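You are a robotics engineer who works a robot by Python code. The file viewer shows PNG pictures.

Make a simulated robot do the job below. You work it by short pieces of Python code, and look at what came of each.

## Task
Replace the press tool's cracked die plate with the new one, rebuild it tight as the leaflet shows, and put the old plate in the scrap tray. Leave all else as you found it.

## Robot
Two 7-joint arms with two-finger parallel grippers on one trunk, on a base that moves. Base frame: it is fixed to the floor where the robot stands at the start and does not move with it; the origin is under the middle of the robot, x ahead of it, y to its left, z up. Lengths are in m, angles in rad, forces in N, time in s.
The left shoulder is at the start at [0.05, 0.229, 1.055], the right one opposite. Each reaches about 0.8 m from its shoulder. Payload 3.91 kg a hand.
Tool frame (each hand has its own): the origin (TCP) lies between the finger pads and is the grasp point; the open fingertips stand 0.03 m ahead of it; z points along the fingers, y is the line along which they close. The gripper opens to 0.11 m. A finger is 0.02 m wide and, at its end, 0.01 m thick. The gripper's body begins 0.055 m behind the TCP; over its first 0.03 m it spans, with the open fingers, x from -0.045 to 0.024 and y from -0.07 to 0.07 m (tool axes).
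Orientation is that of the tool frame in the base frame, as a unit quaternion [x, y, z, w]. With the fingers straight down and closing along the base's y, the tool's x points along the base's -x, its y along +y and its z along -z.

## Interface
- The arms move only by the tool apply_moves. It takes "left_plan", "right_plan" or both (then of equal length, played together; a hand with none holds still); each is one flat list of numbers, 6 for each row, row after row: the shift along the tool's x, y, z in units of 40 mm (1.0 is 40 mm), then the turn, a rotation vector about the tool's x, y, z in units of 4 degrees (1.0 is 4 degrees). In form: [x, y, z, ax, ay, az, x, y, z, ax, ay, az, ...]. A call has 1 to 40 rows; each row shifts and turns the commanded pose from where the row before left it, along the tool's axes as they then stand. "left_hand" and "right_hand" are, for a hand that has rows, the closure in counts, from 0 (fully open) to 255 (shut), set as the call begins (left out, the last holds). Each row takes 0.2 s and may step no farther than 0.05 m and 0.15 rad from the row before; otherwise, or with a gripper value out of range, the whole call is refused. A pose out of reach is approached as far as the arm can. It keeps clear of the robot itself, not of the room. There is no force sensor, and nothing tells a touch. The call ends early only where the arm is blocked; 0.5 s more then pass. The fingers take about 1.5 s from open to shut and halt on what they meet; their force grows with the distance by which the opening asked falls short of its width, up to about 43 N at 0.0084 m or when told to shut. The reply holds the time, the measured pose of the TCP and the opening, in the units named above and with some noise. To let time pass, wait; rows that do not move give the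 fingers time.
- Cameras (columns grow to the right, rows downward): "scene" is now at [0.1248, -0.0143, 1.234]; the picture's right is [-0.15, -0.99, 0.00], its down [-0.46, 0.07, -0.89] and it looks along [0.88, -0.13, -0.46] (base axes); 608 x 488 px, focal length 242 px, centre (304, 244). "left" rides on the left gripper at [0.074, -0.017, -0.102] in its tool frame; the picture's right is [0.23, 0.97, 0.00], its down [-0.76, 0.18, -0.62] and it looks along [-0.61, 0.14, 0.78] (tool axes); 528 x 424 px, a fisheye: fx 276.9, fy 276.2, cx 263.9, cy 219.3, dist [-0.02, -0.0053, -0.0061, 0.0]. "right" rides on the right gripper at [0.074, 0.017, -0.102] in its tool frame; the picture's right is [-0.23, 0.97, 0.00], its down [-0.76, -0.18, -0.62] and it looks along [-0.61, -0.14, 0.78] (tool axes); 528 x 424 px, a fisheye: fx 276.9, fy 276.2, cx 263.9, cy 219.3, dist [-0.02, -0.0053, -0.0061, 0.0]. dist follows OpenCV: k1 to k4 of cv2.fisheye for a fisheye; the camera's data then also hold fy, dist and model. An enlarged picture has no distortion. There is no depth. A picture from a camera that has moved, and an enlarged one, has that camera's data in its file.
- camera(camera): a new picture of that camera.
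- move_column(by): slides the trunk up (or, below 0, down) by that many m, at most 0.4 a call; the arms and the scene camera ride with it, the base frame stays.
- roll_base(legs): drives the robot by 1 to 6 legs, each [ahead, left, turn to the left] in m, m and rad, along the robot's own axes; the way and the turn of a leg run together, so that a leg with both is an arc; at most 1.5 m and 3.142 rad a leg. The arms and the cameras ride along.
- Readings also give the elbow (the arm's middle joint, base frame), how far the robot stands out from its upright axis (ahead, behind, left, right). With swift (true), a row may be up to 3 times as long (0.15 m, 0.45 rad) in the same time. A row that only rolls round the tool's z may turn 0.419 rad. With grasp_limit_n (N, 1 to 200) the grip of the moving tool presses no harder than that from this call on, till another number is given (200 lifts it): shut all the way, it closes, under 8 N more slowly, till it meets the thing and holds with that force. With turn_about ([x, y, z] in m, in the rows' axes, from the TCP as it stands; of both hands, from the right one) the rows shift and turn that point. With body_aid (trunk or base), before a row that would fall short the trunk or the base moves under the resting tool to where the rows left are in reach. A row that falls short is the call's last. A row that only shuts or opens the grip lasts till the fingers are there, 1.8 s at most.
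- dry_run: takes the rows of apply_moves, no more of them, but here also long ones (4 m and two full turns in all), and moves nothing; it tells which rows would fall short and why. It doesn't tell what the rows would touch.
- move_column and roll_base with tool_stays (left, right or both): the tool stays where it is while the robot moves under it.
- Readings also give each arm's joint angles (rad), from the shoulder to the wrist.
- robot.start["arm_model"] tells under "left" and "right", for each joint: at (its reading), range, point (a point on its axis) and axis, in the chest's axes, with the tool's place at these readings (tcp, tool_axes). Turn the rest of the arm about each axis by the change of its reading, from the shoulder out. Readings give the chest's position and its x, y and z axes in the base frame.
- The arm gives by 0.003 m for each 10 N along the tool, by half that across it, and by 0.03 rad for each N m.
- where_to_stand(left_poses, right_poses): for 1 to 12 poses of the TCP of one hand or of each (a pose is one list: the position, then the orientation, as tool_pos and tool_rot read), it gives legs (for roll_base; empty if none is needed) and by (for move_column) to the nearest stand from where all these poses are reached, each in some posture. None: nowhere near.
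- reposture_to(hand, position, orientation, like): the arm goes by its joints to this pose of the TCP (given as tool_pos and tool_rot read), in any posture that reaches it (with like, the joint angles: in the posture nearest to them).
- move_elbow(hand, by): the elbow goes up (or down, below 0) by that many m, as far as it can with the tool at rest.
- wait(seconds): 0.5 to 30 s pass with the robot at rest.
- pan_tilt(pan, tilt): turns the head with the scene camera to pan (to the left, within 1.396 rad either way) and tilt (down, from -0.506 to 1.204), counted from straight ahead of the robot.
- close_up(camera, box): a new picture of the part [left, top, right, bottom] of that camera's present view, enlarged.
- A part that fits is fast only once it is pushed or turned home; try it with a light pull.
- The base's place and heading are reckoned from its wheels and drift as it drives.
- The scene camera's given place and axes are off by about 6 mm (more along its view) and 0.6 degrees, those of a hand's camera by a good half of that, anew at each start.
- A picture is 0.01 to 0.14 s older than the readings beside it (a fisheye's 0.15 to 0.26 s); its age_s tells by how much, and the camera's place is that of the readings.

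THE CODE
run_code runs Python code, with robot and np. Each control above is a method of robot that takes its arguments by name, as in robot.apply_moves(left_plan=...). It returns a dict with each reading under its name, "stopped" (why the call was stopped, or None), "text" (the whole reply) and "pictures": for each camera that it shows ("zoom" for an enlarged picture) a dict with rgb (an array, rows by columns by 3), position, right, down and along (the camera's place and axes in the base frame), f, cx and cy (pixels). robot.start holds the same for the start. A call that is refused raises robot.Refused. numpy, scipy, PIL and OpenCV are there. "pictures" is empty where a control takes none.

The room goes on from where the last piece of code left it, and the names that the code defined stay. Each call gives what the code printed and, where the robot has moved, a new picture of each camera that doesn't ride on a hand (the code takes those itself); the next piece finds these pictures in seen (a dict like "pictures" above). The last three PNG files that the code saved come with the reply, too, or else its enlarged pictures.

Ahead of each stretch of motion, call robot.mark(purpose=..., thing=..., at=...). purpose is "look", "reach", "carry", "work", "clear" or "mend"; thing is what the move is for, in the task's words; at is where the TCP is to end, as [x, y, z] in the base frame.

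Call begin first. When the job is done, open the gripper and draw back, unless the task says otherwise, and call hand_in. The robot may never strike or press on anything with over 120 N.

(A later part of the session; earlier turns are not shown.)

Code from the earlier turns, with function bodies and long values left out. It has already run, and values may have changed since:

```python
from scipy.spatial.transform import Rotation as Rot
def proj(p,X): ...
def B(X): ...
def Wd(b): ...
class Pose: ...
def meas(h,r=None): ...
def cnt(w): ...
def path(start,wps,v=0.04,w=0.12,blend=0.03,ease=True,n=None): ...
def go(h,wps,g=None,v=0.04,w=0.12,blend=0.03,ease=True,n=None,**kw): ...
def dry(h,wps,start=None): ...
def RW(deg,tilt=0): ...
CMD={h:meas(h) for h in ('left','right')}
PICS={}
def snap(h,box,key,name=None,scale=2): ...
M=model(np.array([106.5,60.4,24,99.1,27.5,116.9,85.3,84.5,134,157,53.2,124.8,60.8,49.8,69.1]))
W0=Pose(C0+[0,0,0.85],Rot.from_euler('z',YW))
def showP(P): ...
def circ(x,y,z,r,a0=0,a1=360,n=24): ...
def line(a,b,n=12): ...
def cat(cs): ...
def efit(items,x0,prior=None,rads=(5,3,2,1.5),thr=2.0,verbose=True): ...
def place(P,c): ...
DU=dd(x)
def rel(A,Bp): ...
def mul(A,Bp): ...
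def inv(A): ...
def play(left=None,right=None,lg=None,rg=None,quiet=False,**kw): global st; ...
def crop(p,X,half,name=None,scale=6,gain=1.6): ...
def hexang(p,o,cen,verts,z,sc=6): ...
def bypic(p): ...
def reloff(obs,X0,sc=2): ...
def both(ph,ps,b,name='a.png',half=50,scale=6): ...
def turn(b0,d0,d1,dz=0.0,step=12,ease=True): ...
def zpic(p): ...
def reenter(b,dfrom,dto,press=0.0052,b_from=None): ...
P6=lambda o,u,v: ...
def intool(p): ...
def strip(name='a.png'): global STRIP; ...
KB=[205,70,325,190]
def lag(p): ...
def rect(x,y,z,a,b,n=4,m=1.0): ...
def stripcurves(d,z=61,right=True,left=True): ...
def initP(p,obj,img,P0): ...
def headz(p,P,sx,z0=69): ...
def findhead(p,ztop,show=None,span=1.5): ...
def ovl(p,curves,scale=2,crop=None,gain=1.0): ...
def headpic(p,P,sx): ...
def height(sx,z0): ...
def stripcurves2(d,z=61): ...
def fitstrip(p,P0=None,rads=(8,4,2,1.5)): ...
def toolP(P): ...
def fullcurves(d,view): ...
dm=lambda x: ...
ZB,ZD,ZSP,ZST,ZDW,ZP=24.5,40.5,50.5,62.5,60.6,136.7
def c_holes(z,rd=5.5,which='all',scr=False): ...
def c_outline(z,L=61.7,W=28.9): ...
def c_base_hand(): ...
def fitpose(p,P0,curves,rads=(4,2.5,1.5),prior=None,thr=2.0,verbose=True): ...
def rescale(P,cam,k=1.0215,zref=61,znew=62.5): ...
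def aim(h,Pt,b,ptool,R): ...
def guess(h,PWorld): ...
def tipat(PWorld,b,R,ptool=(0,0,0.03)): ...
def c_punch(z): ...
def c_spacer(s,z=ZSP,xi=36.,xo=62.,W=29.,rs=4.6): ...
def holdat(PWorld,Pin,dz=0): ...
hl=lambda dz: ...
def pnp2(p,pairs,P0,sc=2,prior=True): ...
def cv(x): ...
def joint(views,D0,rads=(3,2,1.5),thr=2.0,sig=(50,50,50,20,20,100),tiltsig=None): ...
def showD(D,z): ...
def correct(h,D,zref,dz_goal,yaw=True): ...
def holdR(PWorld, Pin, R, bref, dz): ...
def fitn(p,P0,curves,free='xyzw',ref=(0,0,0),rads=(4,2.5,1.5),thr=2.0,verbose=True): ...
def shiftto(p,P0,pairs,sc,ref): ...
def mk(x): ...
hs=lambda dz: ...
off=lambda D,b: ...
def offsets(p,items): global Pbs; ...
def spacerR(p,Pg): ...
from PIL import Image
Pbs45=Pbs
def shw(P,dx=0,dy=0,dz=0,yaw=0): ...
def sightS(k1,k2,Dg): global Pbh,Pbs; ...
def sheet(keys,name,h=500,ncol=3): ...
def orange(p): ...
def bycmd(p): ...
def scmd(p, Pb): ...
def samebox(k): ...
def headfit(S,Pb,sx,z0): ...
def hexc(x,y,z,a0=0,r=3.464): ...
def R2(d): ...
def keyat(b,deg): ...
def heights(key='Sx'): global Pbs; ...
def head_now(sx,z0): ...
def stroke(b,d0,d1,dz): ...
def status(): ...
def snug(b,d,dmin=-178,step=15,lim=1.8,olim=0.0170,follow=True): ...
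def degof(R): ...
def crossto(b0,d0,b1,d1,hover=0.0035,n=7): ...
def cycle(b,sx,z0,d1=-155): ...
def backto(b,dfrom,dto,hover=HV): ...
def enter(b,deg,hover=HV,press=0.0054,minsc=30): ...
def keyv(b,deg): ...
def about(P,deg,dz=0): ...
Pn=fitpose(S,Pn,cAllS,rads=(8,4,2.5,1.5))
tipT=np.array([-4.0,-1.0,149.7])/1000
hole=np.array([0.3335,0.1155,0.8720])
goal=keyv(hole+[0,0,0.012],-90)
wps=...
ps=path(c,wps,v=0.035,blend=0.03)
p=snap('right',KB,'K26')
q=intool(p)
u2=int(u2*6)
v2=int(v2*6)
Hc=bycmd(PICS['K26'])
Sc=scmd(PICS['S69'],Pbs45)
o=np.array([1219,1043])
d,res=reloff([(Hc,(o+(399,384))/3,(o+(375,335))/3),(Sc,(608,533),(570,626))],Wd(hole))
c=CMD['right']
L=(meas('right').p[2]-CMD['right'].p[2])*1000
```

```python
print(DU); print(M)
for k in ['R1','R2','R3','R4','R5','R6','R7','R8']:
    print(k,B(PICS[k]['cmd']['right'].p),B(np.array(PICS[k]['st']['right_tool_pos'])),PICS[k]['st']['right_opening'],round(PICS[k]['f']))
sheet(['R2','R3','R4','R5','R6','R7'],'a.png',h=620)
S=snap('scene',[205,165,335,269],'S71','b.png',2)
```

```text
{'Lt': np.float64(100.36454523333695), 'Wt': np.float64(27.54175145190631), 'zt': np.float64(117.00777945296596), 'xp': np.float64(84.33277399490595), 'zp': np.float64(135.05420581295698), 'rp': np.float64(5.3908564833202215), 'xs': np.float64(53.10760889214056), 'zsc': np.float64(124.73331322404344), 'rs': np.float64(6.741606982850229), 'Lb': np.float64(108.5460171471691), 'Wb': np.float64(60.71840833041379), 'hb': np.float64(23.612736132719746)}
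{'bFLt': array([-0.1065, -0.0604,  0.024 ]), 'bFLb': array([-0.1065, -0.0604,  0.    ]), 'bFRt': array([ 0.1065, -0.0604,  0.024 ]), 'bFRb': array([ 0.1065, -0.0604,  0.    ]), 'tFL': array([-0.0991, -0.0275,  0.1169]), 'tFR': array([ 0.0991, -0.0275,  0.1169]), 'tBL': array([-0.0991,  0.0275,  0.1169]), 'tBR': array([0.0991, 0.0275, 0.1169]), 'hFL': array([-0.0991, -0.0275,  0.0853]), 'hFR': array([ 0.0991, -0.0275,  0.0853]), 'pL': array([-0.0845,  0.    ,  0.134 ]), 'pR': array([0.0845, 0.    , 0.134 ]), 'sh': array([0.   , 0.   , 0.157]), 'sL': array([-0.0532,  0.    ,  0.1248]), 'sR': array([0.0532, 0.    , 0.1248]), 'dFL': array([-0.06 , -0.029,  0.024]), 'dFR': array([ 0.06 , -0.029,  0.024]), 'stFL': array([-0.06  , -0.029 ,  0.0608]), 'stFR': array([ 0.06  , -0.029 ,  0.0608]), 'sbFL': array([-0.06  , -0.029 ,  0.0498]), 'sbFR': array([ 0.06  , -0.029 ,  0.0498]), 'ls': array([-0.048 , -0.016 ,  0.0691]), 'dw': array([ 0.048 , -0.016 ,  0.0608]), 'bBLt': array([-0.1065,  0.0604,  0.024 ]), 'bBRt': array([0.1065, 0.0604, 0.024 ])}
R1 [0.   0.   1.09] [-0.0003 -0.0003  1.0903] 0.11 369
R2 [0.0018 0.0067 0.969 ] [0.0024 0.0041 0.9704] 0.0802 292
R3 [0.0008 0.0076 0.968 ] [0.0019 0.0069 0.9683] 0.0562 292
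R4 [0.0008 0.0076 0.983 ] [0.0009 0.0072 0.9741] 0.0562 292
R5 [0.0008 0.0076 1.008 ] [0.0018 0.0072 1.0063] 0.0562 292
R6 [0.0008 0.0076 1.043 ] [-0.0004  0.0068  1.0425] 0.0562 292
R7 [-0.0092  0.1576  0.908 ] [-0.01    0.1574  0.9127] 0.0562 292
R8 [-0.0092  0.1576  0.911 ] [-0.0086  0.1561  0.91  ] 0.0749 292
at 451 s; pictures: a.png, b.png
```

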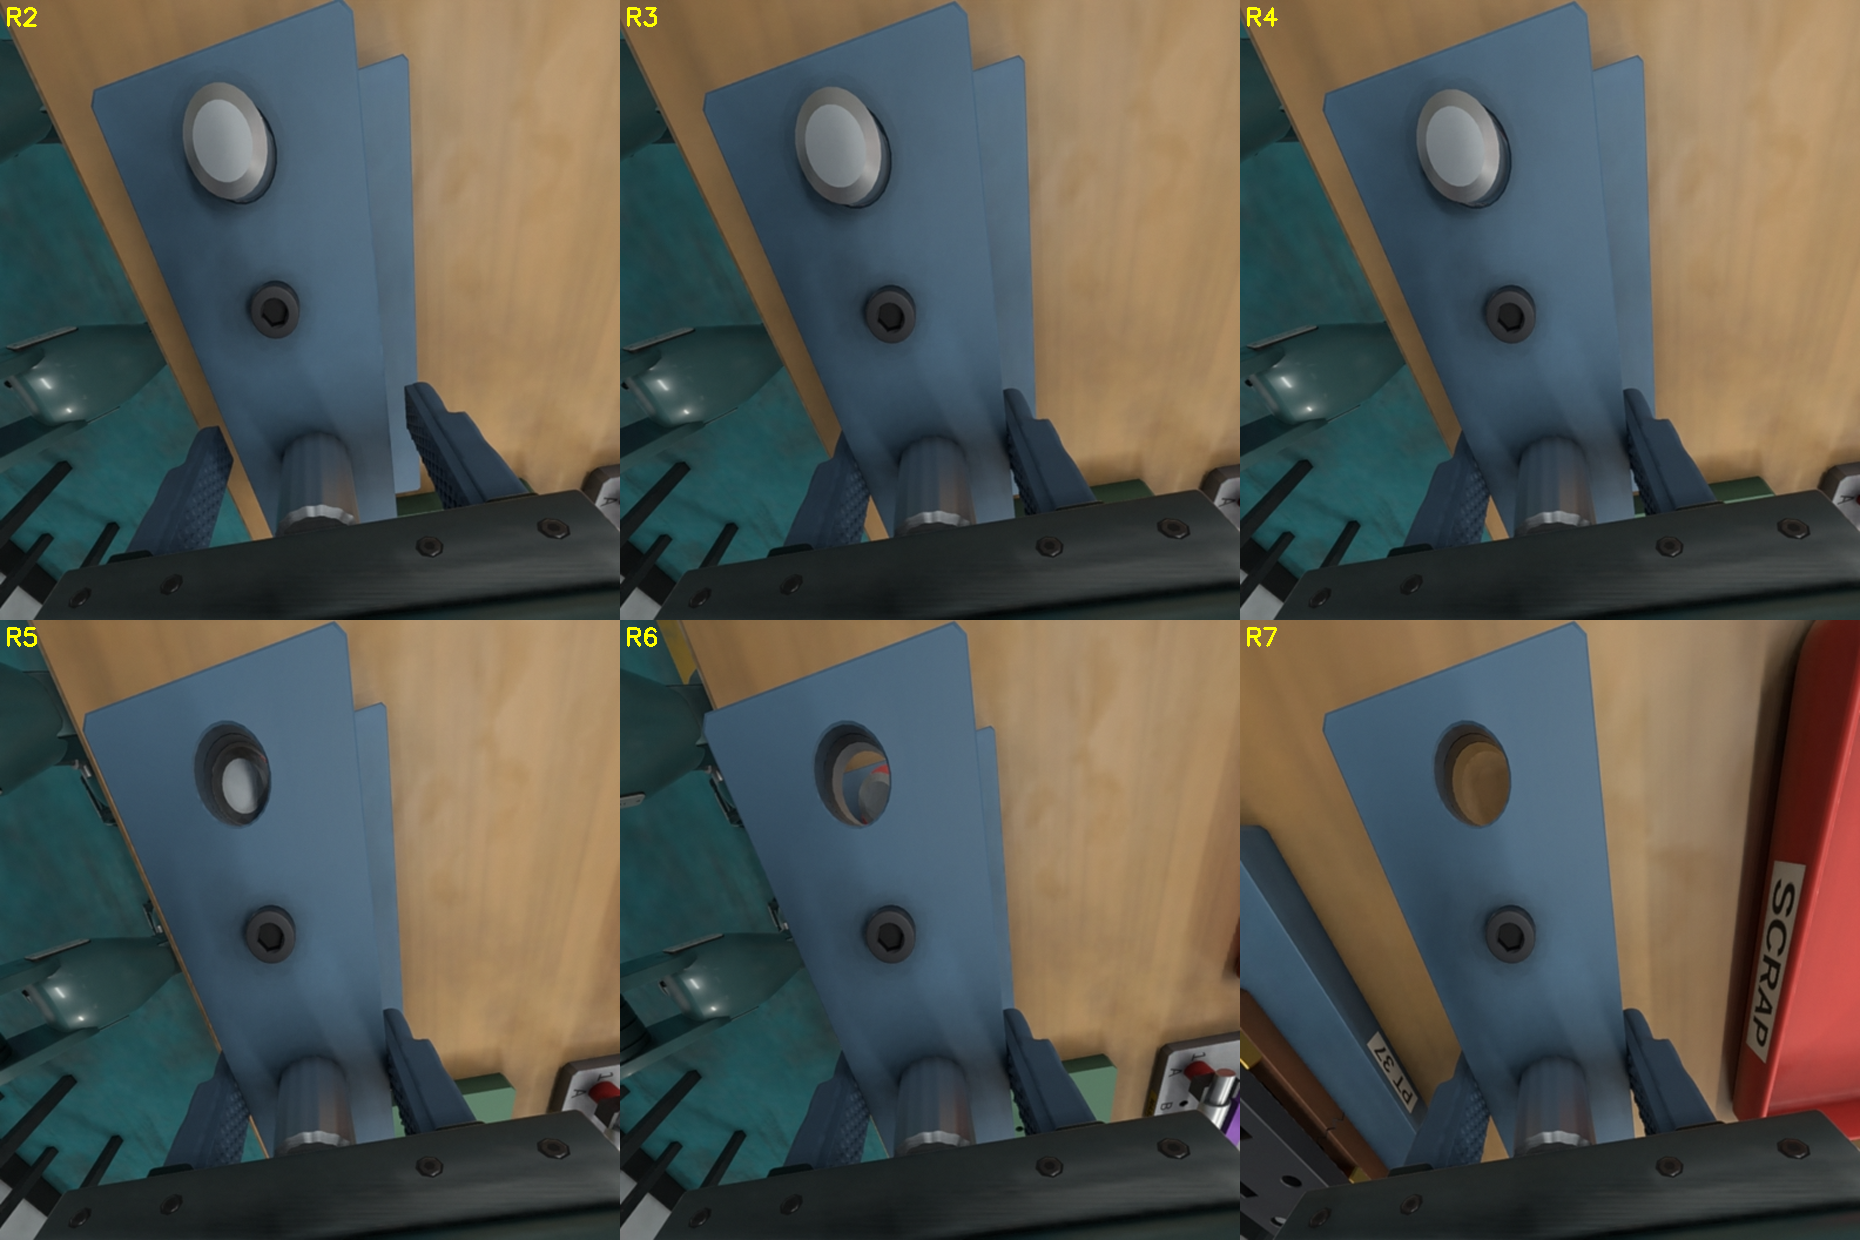

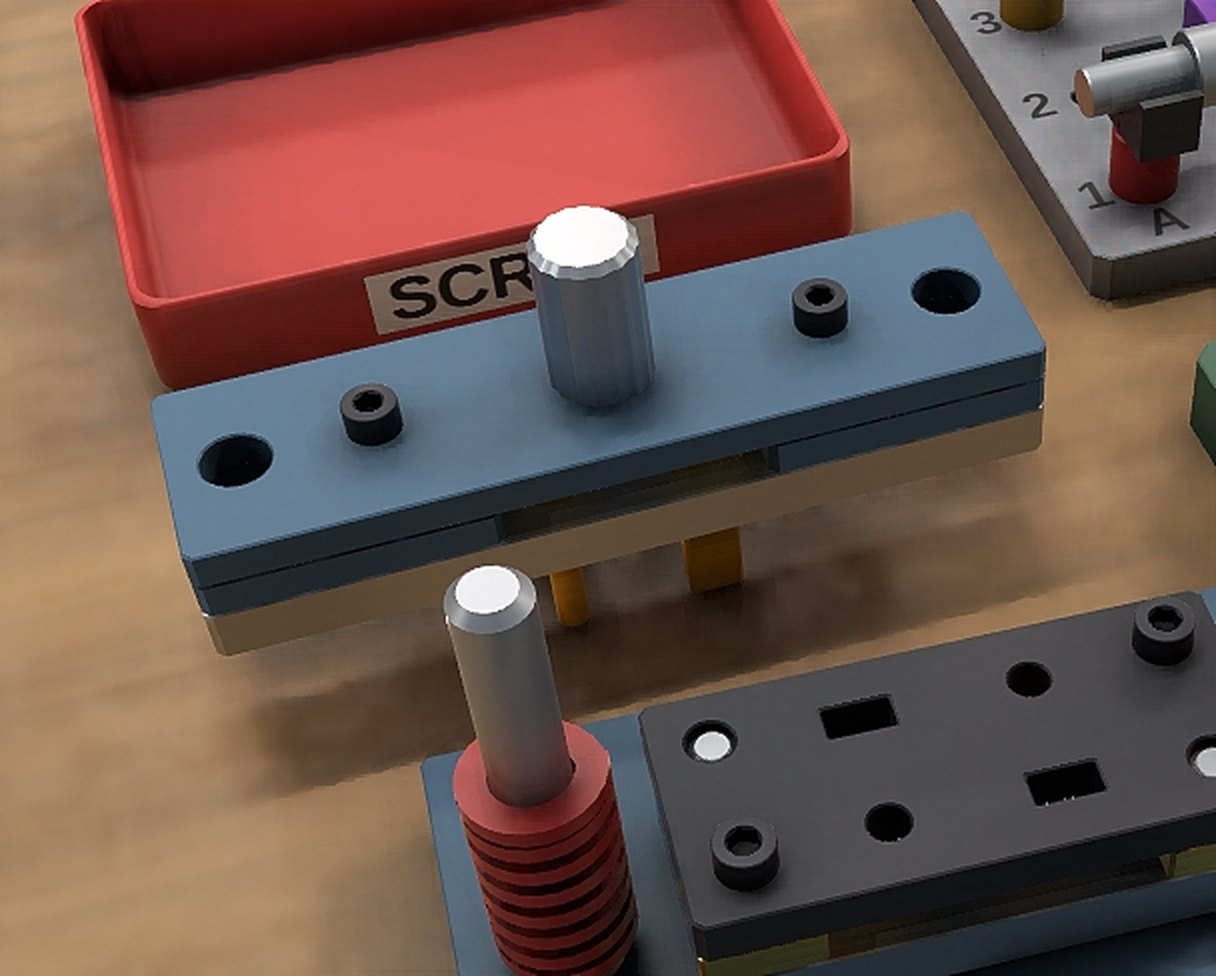

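```python
c=CMD['right'];up1=c.up(0.045)
robot.mark(purpose='clear',thing='hex key',at=[float(x) for x in up1.p])
play(right=[c],rg=cnt(0.04),quiet=True)
hU=Pose(Wd([-0.012,0.156,0.964]),RW(0))
ps=path(c,[up1,Pose(Wd([0.20,0.135,1.055]),RW(-55)),Pose(Wd([-0.012,0.156,1.035]),RW(0)),hU],v=0.04,w=0.135,blend=0.03)
play(right=ps[:2],quiet=True)
robot.mark(purpose='reach',thing='upper unit (top plate with holder and punches)',at=[float(x) for x in hU.up(-0.048).p])
play(right=ps[2:]+[ps[-1]]*2,rg=cnt(0.078))
UB=[110,0,420,290]
p=snap('right',UB,'U1','b.png',2)
```

```text
right at [-0.0112  0.1566  0.9604] err mm [ 0.8  0.6 -3.6] rot err deg [ 0.07 -0.14 -0.1 ] open 0.078 q [1.723, 0.426, -1.731, 1.48, -1.422, 1.489, -0.525] t 456.1
at 456 s; pictures: scene, b.png
```

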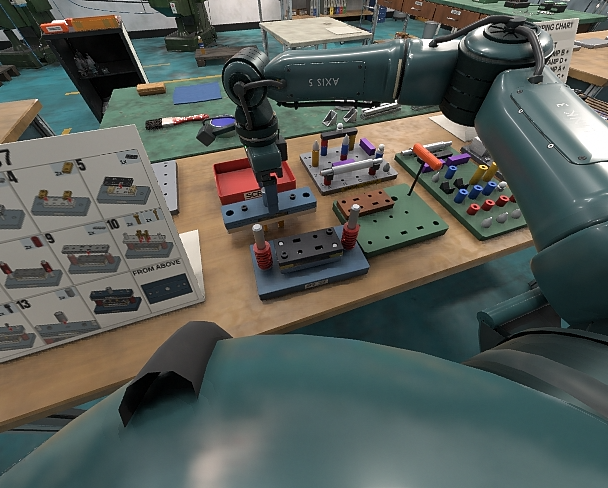

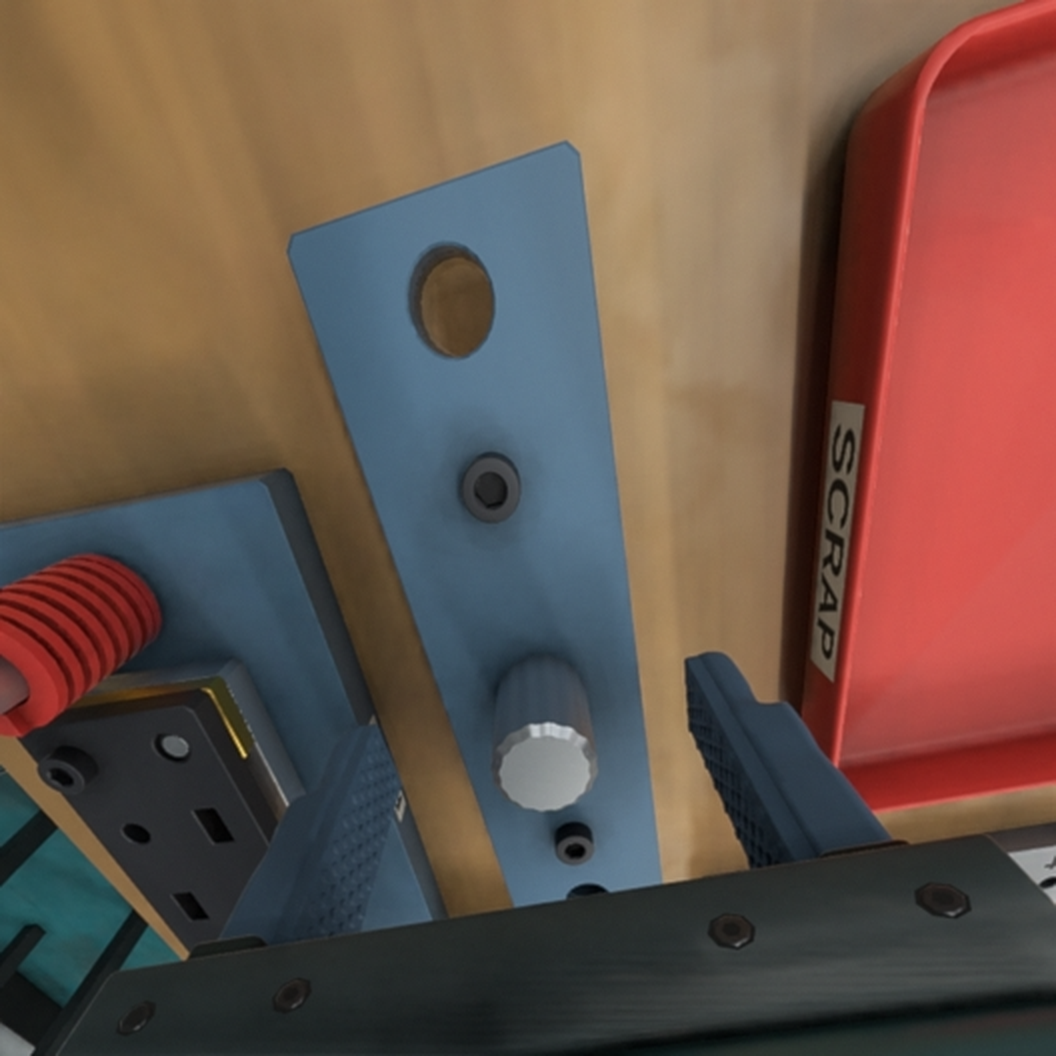

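```python
ZT=119.5;RH=8.7
def cUh(x1=(-30,20)): return [line((-102.5,-24,ZT),(-102.5,24,ZT)),circ(-86.1,0,ZT,RH),line((-99,-28.1,ZT),(x1[0],-28.1,ZT),25),line((-99,28.1,ZT),(x1[1],28.1,ZT),25),circ(-54.2,0,127.4,6.6,-80,80,12)]
q=intool(PICS['U1'])
pairs=[((-86.1,0,ZT),(452,301)),((-54.2,0,127.4),(490,490)),((54.2,0,127.4),(574,849)),((-101.5,-27.2,ZT),(289,243)),((-101.5,27.2,ZT),(574,147))]
P,e=pnp2(q,pairs,guess('right',Pose(Wd([-0.012,0.156,0.9135-0.1195]),W0.R)));print(e)
PU1=fitpose(q,P,cUh((40,60))+[circ(54.2,0,127.4,6.6,-80,80,12)],prior=lambda x:x[3:5]/8)
topc=Pose(np.array([0,0,ZT/1000]),Rot.identity())
print('now',toolP(mul(PU1,topc)))
q7=intool(PICS['R7']);P=Pose(np.array([0,0,0.0035])+np.array([0,0,ZT/1000]),Rot.from_quat([0,1,0,0]))
PU7=fitpose(q7,P,cUh((-25,15)),rads=(12,8,4,2,1.5),prior=lambda x:x[3:5]/8);print('R7',toolP(mul(PU7,topc)))
Image.fromarray(np.hstack([ovl(q,[place(PU1,cat(cUh()))],1.6),ovl(q7,[place(PU7,cat(cUh()))],1.6)])).save('b.png')
PUw=mul(CMD['right'],PU1);print(showP(mul(PUw,topc)))
```

```text
3.7
edges 108 of 110 median px 0.16
now [-2.11  2.18 51.34] rot [ 0.13 -0.16 -0.3 ]
edges 94 of 98 median px 0.15
R7 [-0.45 -0.21  2.85] rot [-0.39 -0.39 -0.33]
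[ -9.89 158.18 912.66] zyx [-0.3  -0.16  0.13]
at 456 s; pictures: b.png
```

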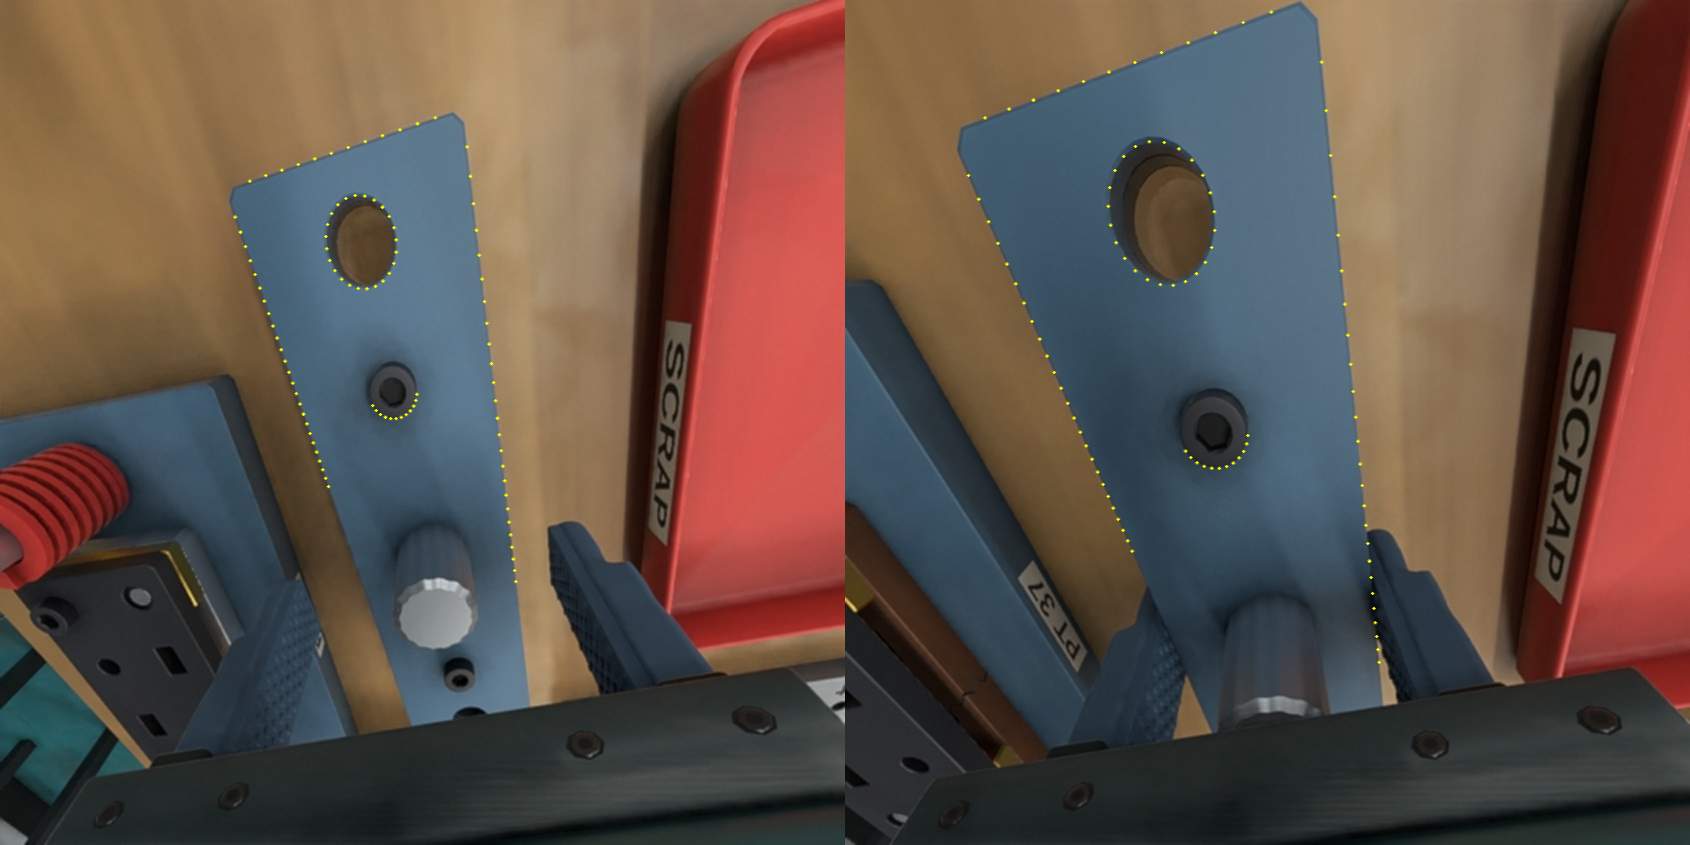

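```python
pairs=[((-49,16,ZST),(172,744)),((-18,14,ZST),(212,826)),((-19,-14,ZST),(135,833)),((18,-14,ZST),(190,906)),((-49,-16,70.5),(60,777)),((-109,59,ZB),(261,477))]
P,e=pnp2(q,pairs,guess('right',Pose(Wd([0.031,0.021,0.848]),Rot.from_euler('z',-3.8,degrees=True)*W0.R)));print(e)
cc=[circ(-49,16,ZST,5.5,n=16),rect(-18,14,ZST,7.5,4.1),circ(-19,-14,ZST,4.6,n=16),rect(18,-14,ZST,7.5,4.1),line((-110,-15,ZB),(-110,56,ZB),20),line((-106,59.9,ZB),(-35,59.9,ZB),20)]
P=fitpose(q,P,cc,prior=lambda x:x[3:5]/4);PressC=mul(CMD['right'],P);print(showP(PressC))
gU2=Pose(Wd([-0.0101,0.1583,0.9156]),RW(0))
go('right',[Pose(Wd([-0.0101,0.1583,0.945]),RW(0)),gU2],v=0.02,blend=0.005)
play(right=[CMD['right']],rg=255)
p=snap('right',UB,'U2');q2=intool(p)
PinU=fitpose(q2,PU7,cUh((-25,15)),rads=(8,4,2,1.5),prior=lambda x:x[3:5]/8);print('in hand',toolP(mul(PinU,topc)))
Image.fromarray(ovl(q2,[place(PinU,cat(cUh()))],2)).save('b.png')
```

```text
2.4
edges 94 of 96 median px 0.26
[ 30.07  24.28 849.7 ] zyx [-4.22  0.2  -0.18]
right at [-0.0085  0.1568  0.9102] err mm [ 1.6 -1.5 -5.4] rot err deg [ 0.07 -0.14 -0.1 ] open 0.078 q [1.641, 0.421, -1.77, 1.468, -1.487, 1.41, -0.531] t 457.2
right at [-0.0083  0.1568  0.9102] err mm [ 1.8 -1.5 -5.4] rot err deg [ 0.07 -0.14 -0.1 ] open 0.0559 q [1.641, 0.422, -1.77, 1.468, -1.487, 1.41, -0.531] t 458.4
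edges 92 of 98 median px 0.15
in hand [ 0.18 -0.17  1.23] rot [-0.33 -0.58 -0.15]
at 458 s; pictures: scene, b.png
```

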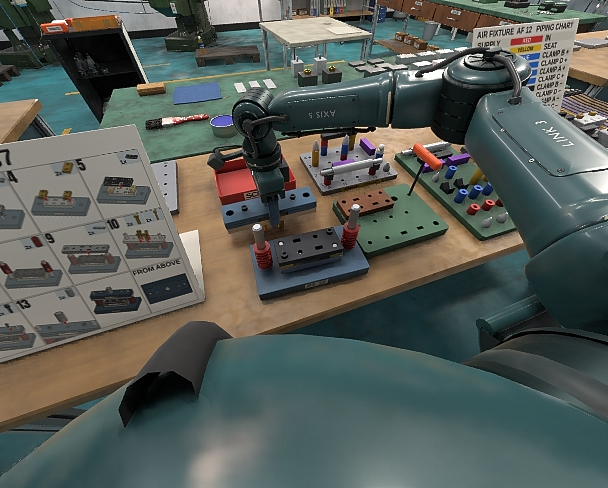

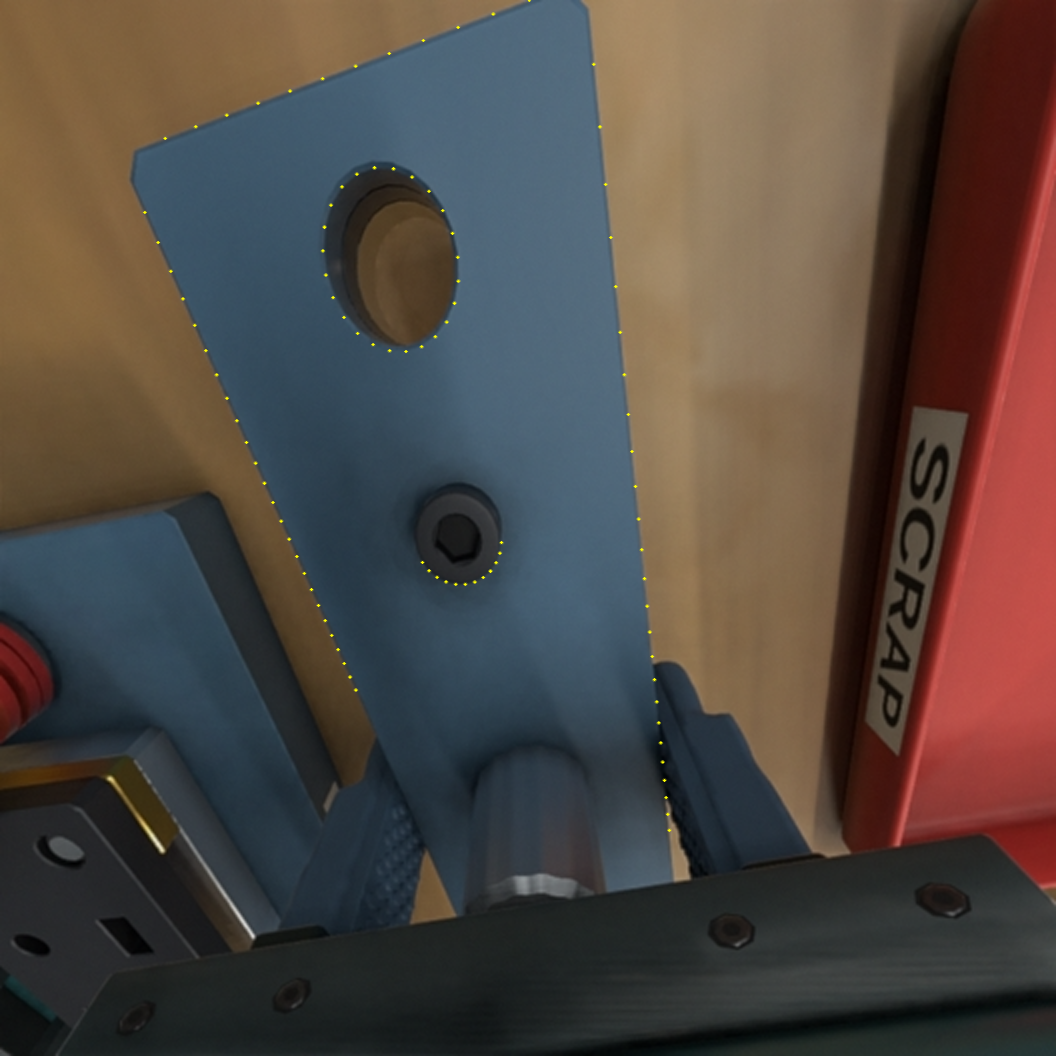

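```python
c=CMD['right']
hov=Pose(Wd([0.0305,0.0230,1.036]),RW(-3.7))
robot.mark(purpose='carry',thing='upper unit back onto the pillars',at=[float(x) for x in hov.up(-0.064).p])
ps=path(c,[c.up(0.02)],v=0.007,ease=False)
ps+=path(ps[-1],[Pose(Wd([-0.004,0.150,1.055]),RW(0)),Pose(Wd([0.0305,0.0230,1.055]),hov.R),hov],v=0.022,blend=0.03)
play(right=ps+[ps[-1]]*4)
p=snap('right',UB,'U3','b.png',2)
S=snap('scene',[235,165,385,305],'S72','a.png',2)
```

```text
right at [0.0319 0.0211 1.0342] err mm [ 1.4 -1.9 -1.8] rot err deg [ 0.43 -0.16 -0.28] open 0.0559 q [1.892, 0.724, -1.62, 2.059, -1.278, 1.606, -0.168] t 463.5
at 463 s; pictures: scene, b.png, a.png
```

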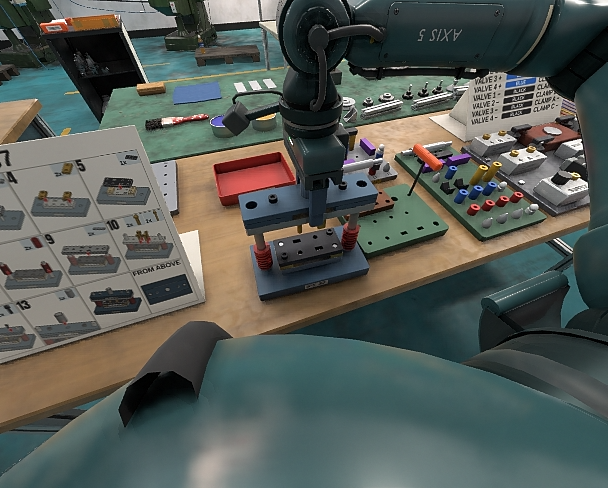

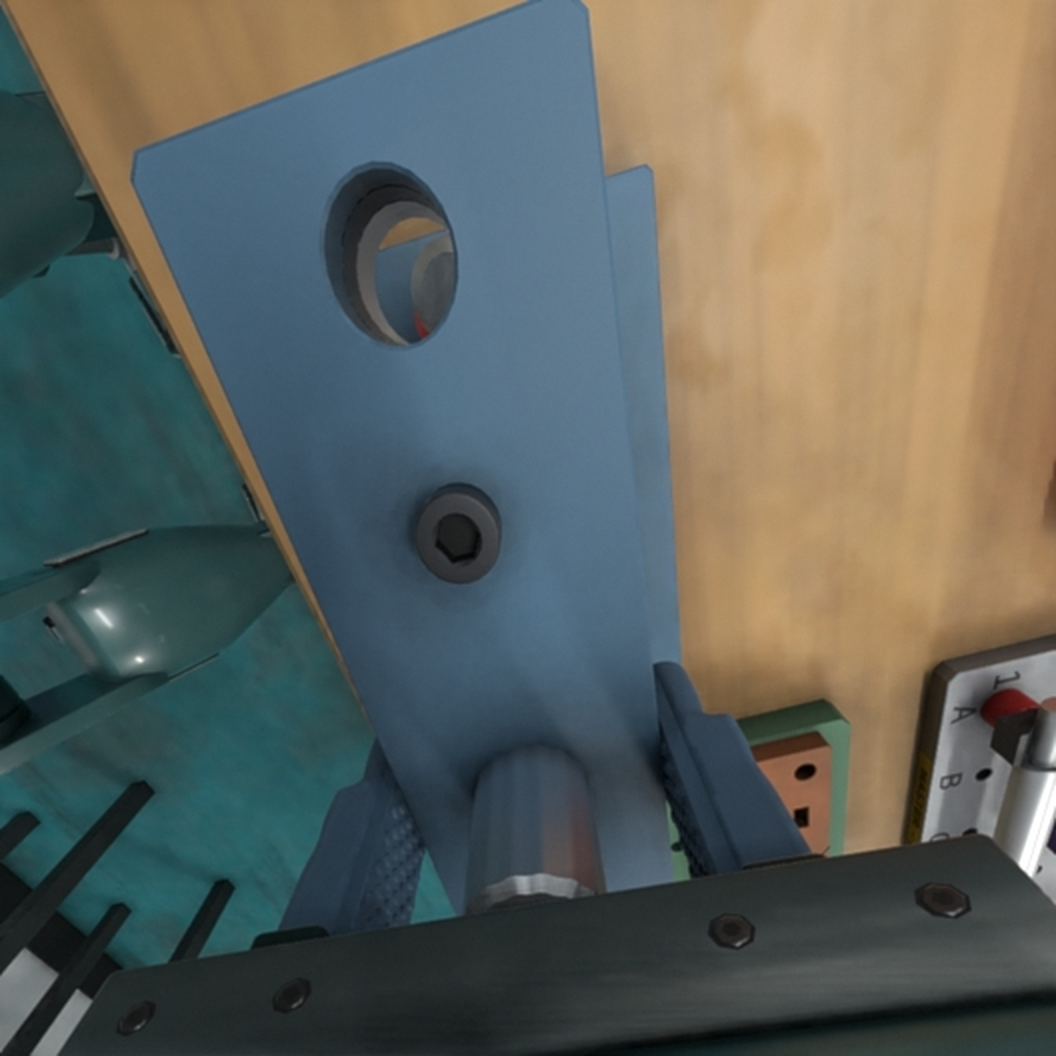

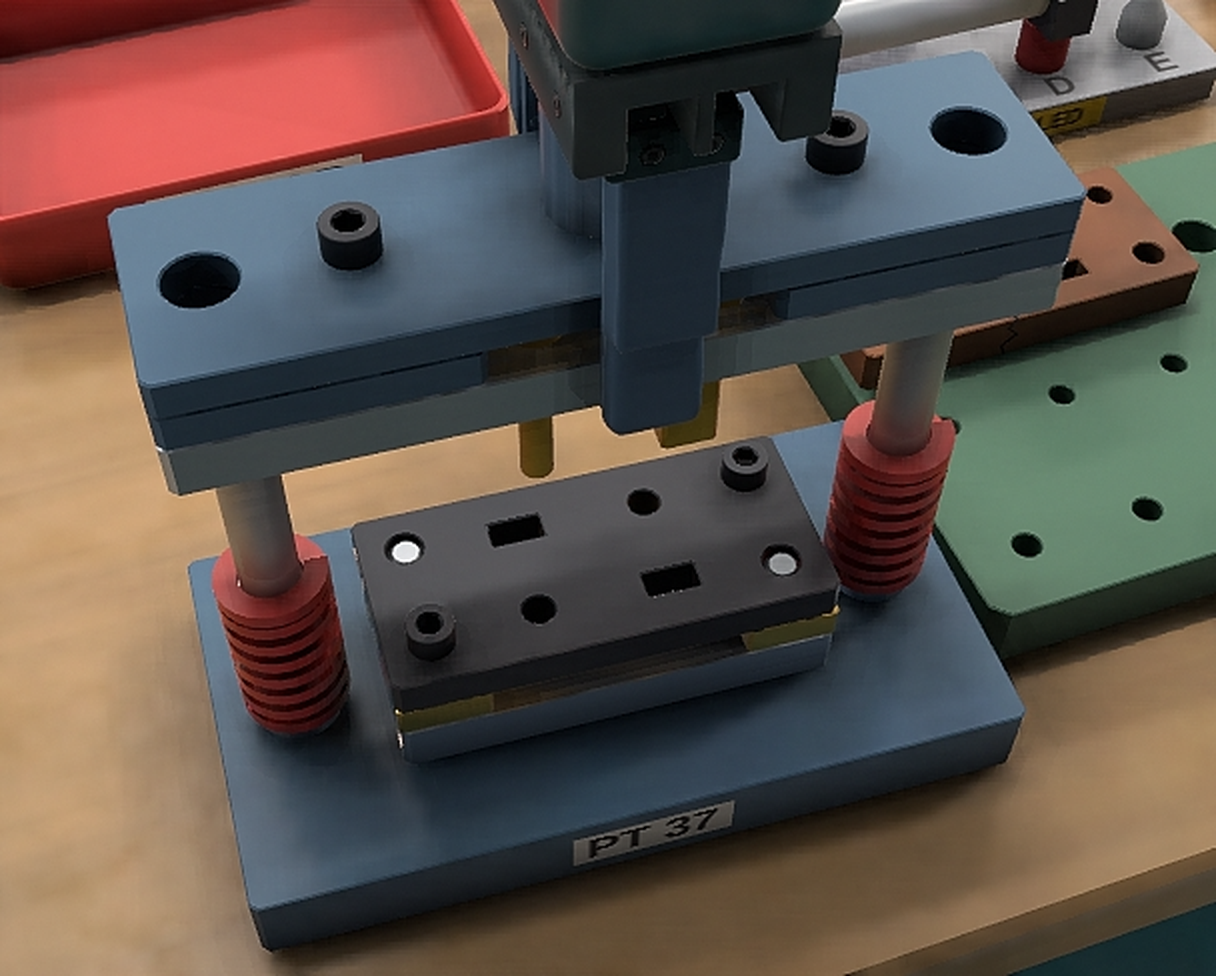

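```python
S=PICS['S72'];Ht=intool(PICS['U3'])
sh0=lambda cs,dx,dy:[(c[0]+np.array([dx,dy,0])/1000,c[1]) for c in cs]
cBs3=[line((-106,-59.9,ZB),(106,-59.9,ZB),40),line((-110,-56,ZB),(-110,50,ZB),20),line((110,-56,ZB),(110,-25,ZB),8)]+sh0([circ(-49,16,ZST,5.5,n=16),circ(-19,-14,ZST,4.6,n=16),rect(-18,14,ZST,7.5,4.1),circ(49,-16,ZST,5.5,n=16),circ(19,14,ZST,4.6,n=16),rect(18,-14,ZST,7.5,4.1),line((-58,-28.9,ZST),(58,-28.9,ZST),20)],-0.3,0.05)
Pn=fitpose(S,Pn,cBs3,rads=(8,4,2,1.5),prior=lambda x:x[3:5]/3);print(showP(Pn))
cUs=[circ(-86.1,0,ZT,RH),circ(86.1,0,ZT,RH),line((-99,-28.1,ZT),(-18,-28.1,ZT),20),line((20,-28.1,ZT),(99,-28.1,ZT),20),line((-99,28.1,ZT),(-15,28.1,ZT),20),line((-102.5,-24,ZT),(-102.5,24,ZT)),line((102.5,-24,ZT),(102.5,24,ZT))]
pairs=[((-86.1,0,ZT),(200,279)),((86.1,0,ZT),(968,131)),((-101.5,-27.2,ZT),(143,386)),((101.5,-27.2,ZT),(1082,192)),((-101.5,27.2,ZT),(112,212)),((101.5,27.2,ZT),(982,53))]
Pu,e=pnp2(S,pairs,Pn.up(0.064));print(e)
Pu=fitpose(S,Pu,cUs,prior=lambda x:x[3:5]/8);Ds=rel(Pn,Pu);print('scene only',showD(Ds,ZT))
cBh3=[line((-106,59.9,ZB),(-10,59.9,ZB),20),line((-110,47,ZB),(-110,57,ZB),4),line((-110,-8,ZB),(-110,8,ZB),5),circ(-86.1,0,ZP,5.5,190,310,10)]
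cU_=cUh((-25,15))
PinU=fitpose(Ht,PinU,cU_,rads=(3,2,1.5),prior=lambda x:x[3:5]/8);print('in hand',toolP(mul(PinU,topc)))
Pbh=mul(PinU,inv(Ds))
Image.fromarray(ovl(Ht,[place(PinU,cat(cU_)),place(Pbh,cat(cBh3))],2,gain=1.3)).save('b.png')
Image.fromarray(ovl(S,[place(Pn,cat(cBs3)),place(Pu,cat(cUs))],2)).save('a.png')
```

```text
edges 170 of 176 median px 0.12
[ 30.75  18.41 850.66] zyx [-3.78 -0.12 -0.3 ]
2.9
edges 129 of 132 median px 0.14
scene only offset at z119.5: [-0.09 -0.73 65.95] rot xyz deg [-0.47 -0.12  0.28]
edges 85 of 98 median px 0.24
in hand [ 0.16 -0.15  1.83] rot [-0.38 -0.22 -0.12]
at 463 s; pictures: b.png, a.png
```

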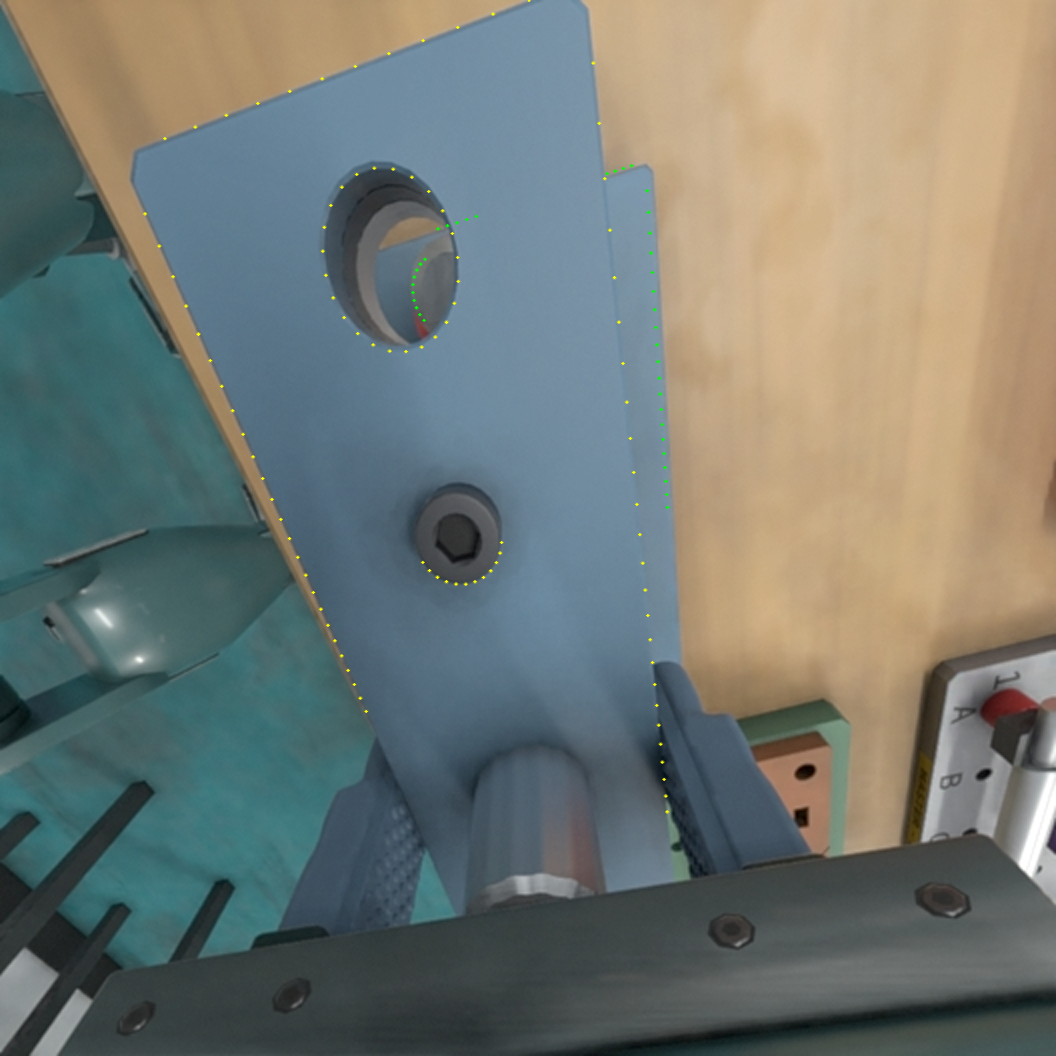

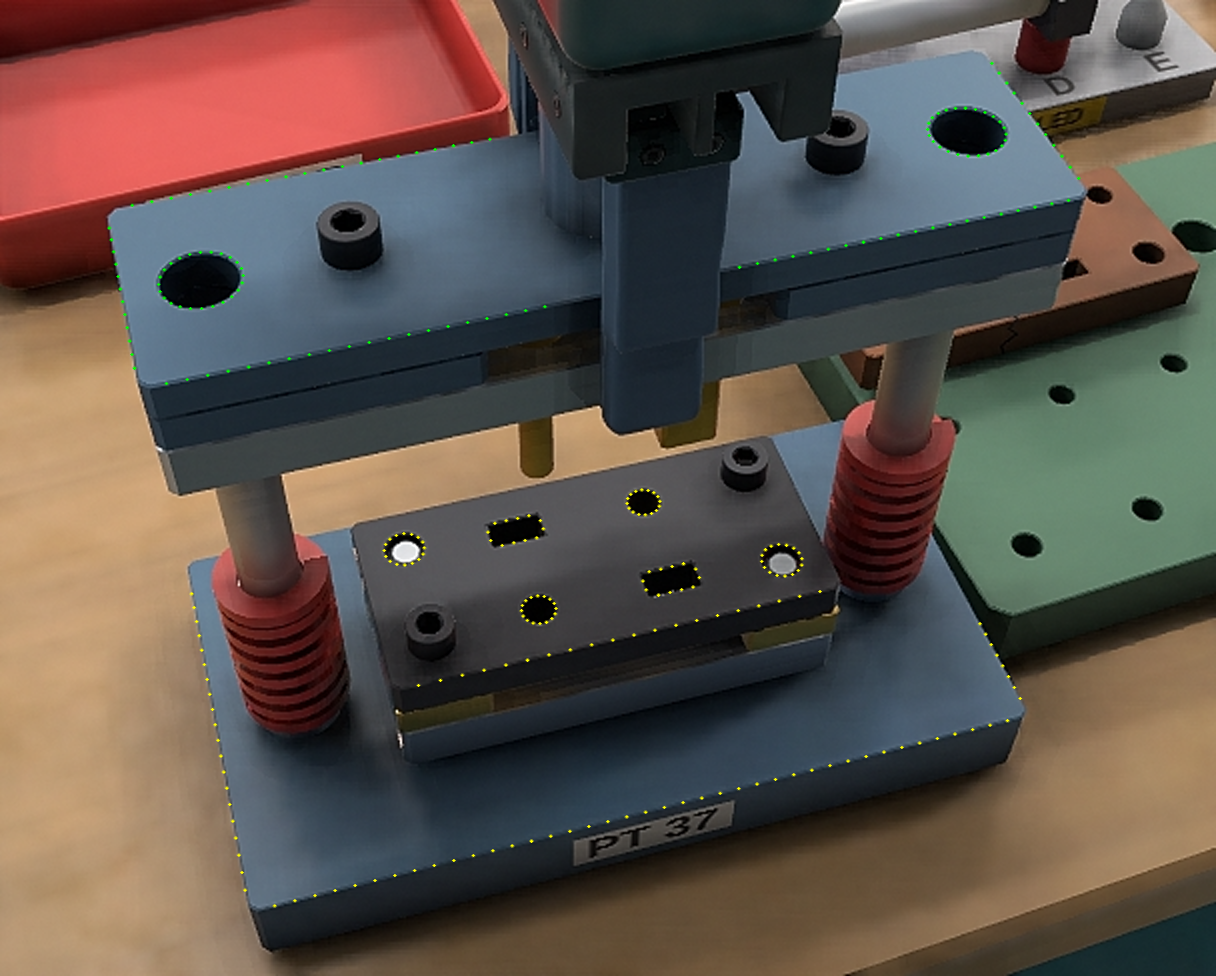

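```python
cBh3=[line((-106,59.9,ZB),(10,59.9,ZB),24),line((-110,47,ZB),(-110,57,ZB),5),line((-110,-20,ZB),(-110,-6,ZB),6),circ(-86.1,0,ZP,5.5,190,300,10),circ(-86.1,0,ZP-2.5,8.0,190,300,10)]
D0=Pose(Ds.p+np.array([0,-0.0013,0]),Ds.R)
D=joint([(Ht,mul(PinU,inv(D0)),cBh3,cU_),(S,Pn,cBs3,cUs)],D0,rads=(3,2,1.5));print(showD(D,ZT),np.round(efit.sd[:6],2))
for b in [(-86.1,0,87.3),(86.1,0,87.3)]: print(b,off(D,b))
Image.fromarray(ovl(Ht,[joint.cur[0]],4,[500,200,1500,1100],gain=1.4)).save('b.png')
# the same fit on the pictures from the lift-off, for comparison
q6=intool(PICS['R6']);Image.fromarray(np.hstack([ovl(q6,[],4,[500,200,1400,900],gain=1.4),ovl(Ht,[],4,[500,200,1400,900],gain=1.4)])).save('a.png')
```

```text
edges 435 of 461 median px 0.16
offset at z119.5: [-0.15 -1.65 66.54] rot xyz deg [-0.54  0.07  0.49] [0.11 0.21 0.13 2.24 1.16 1.06]
(-86.1, 0, 87.3) [-0.19 -2.69 66.65]
(86.1, 0, 87.3) [-0.2  -1.21 66.44]
at 463 s; pictures: b.png, a.png
```

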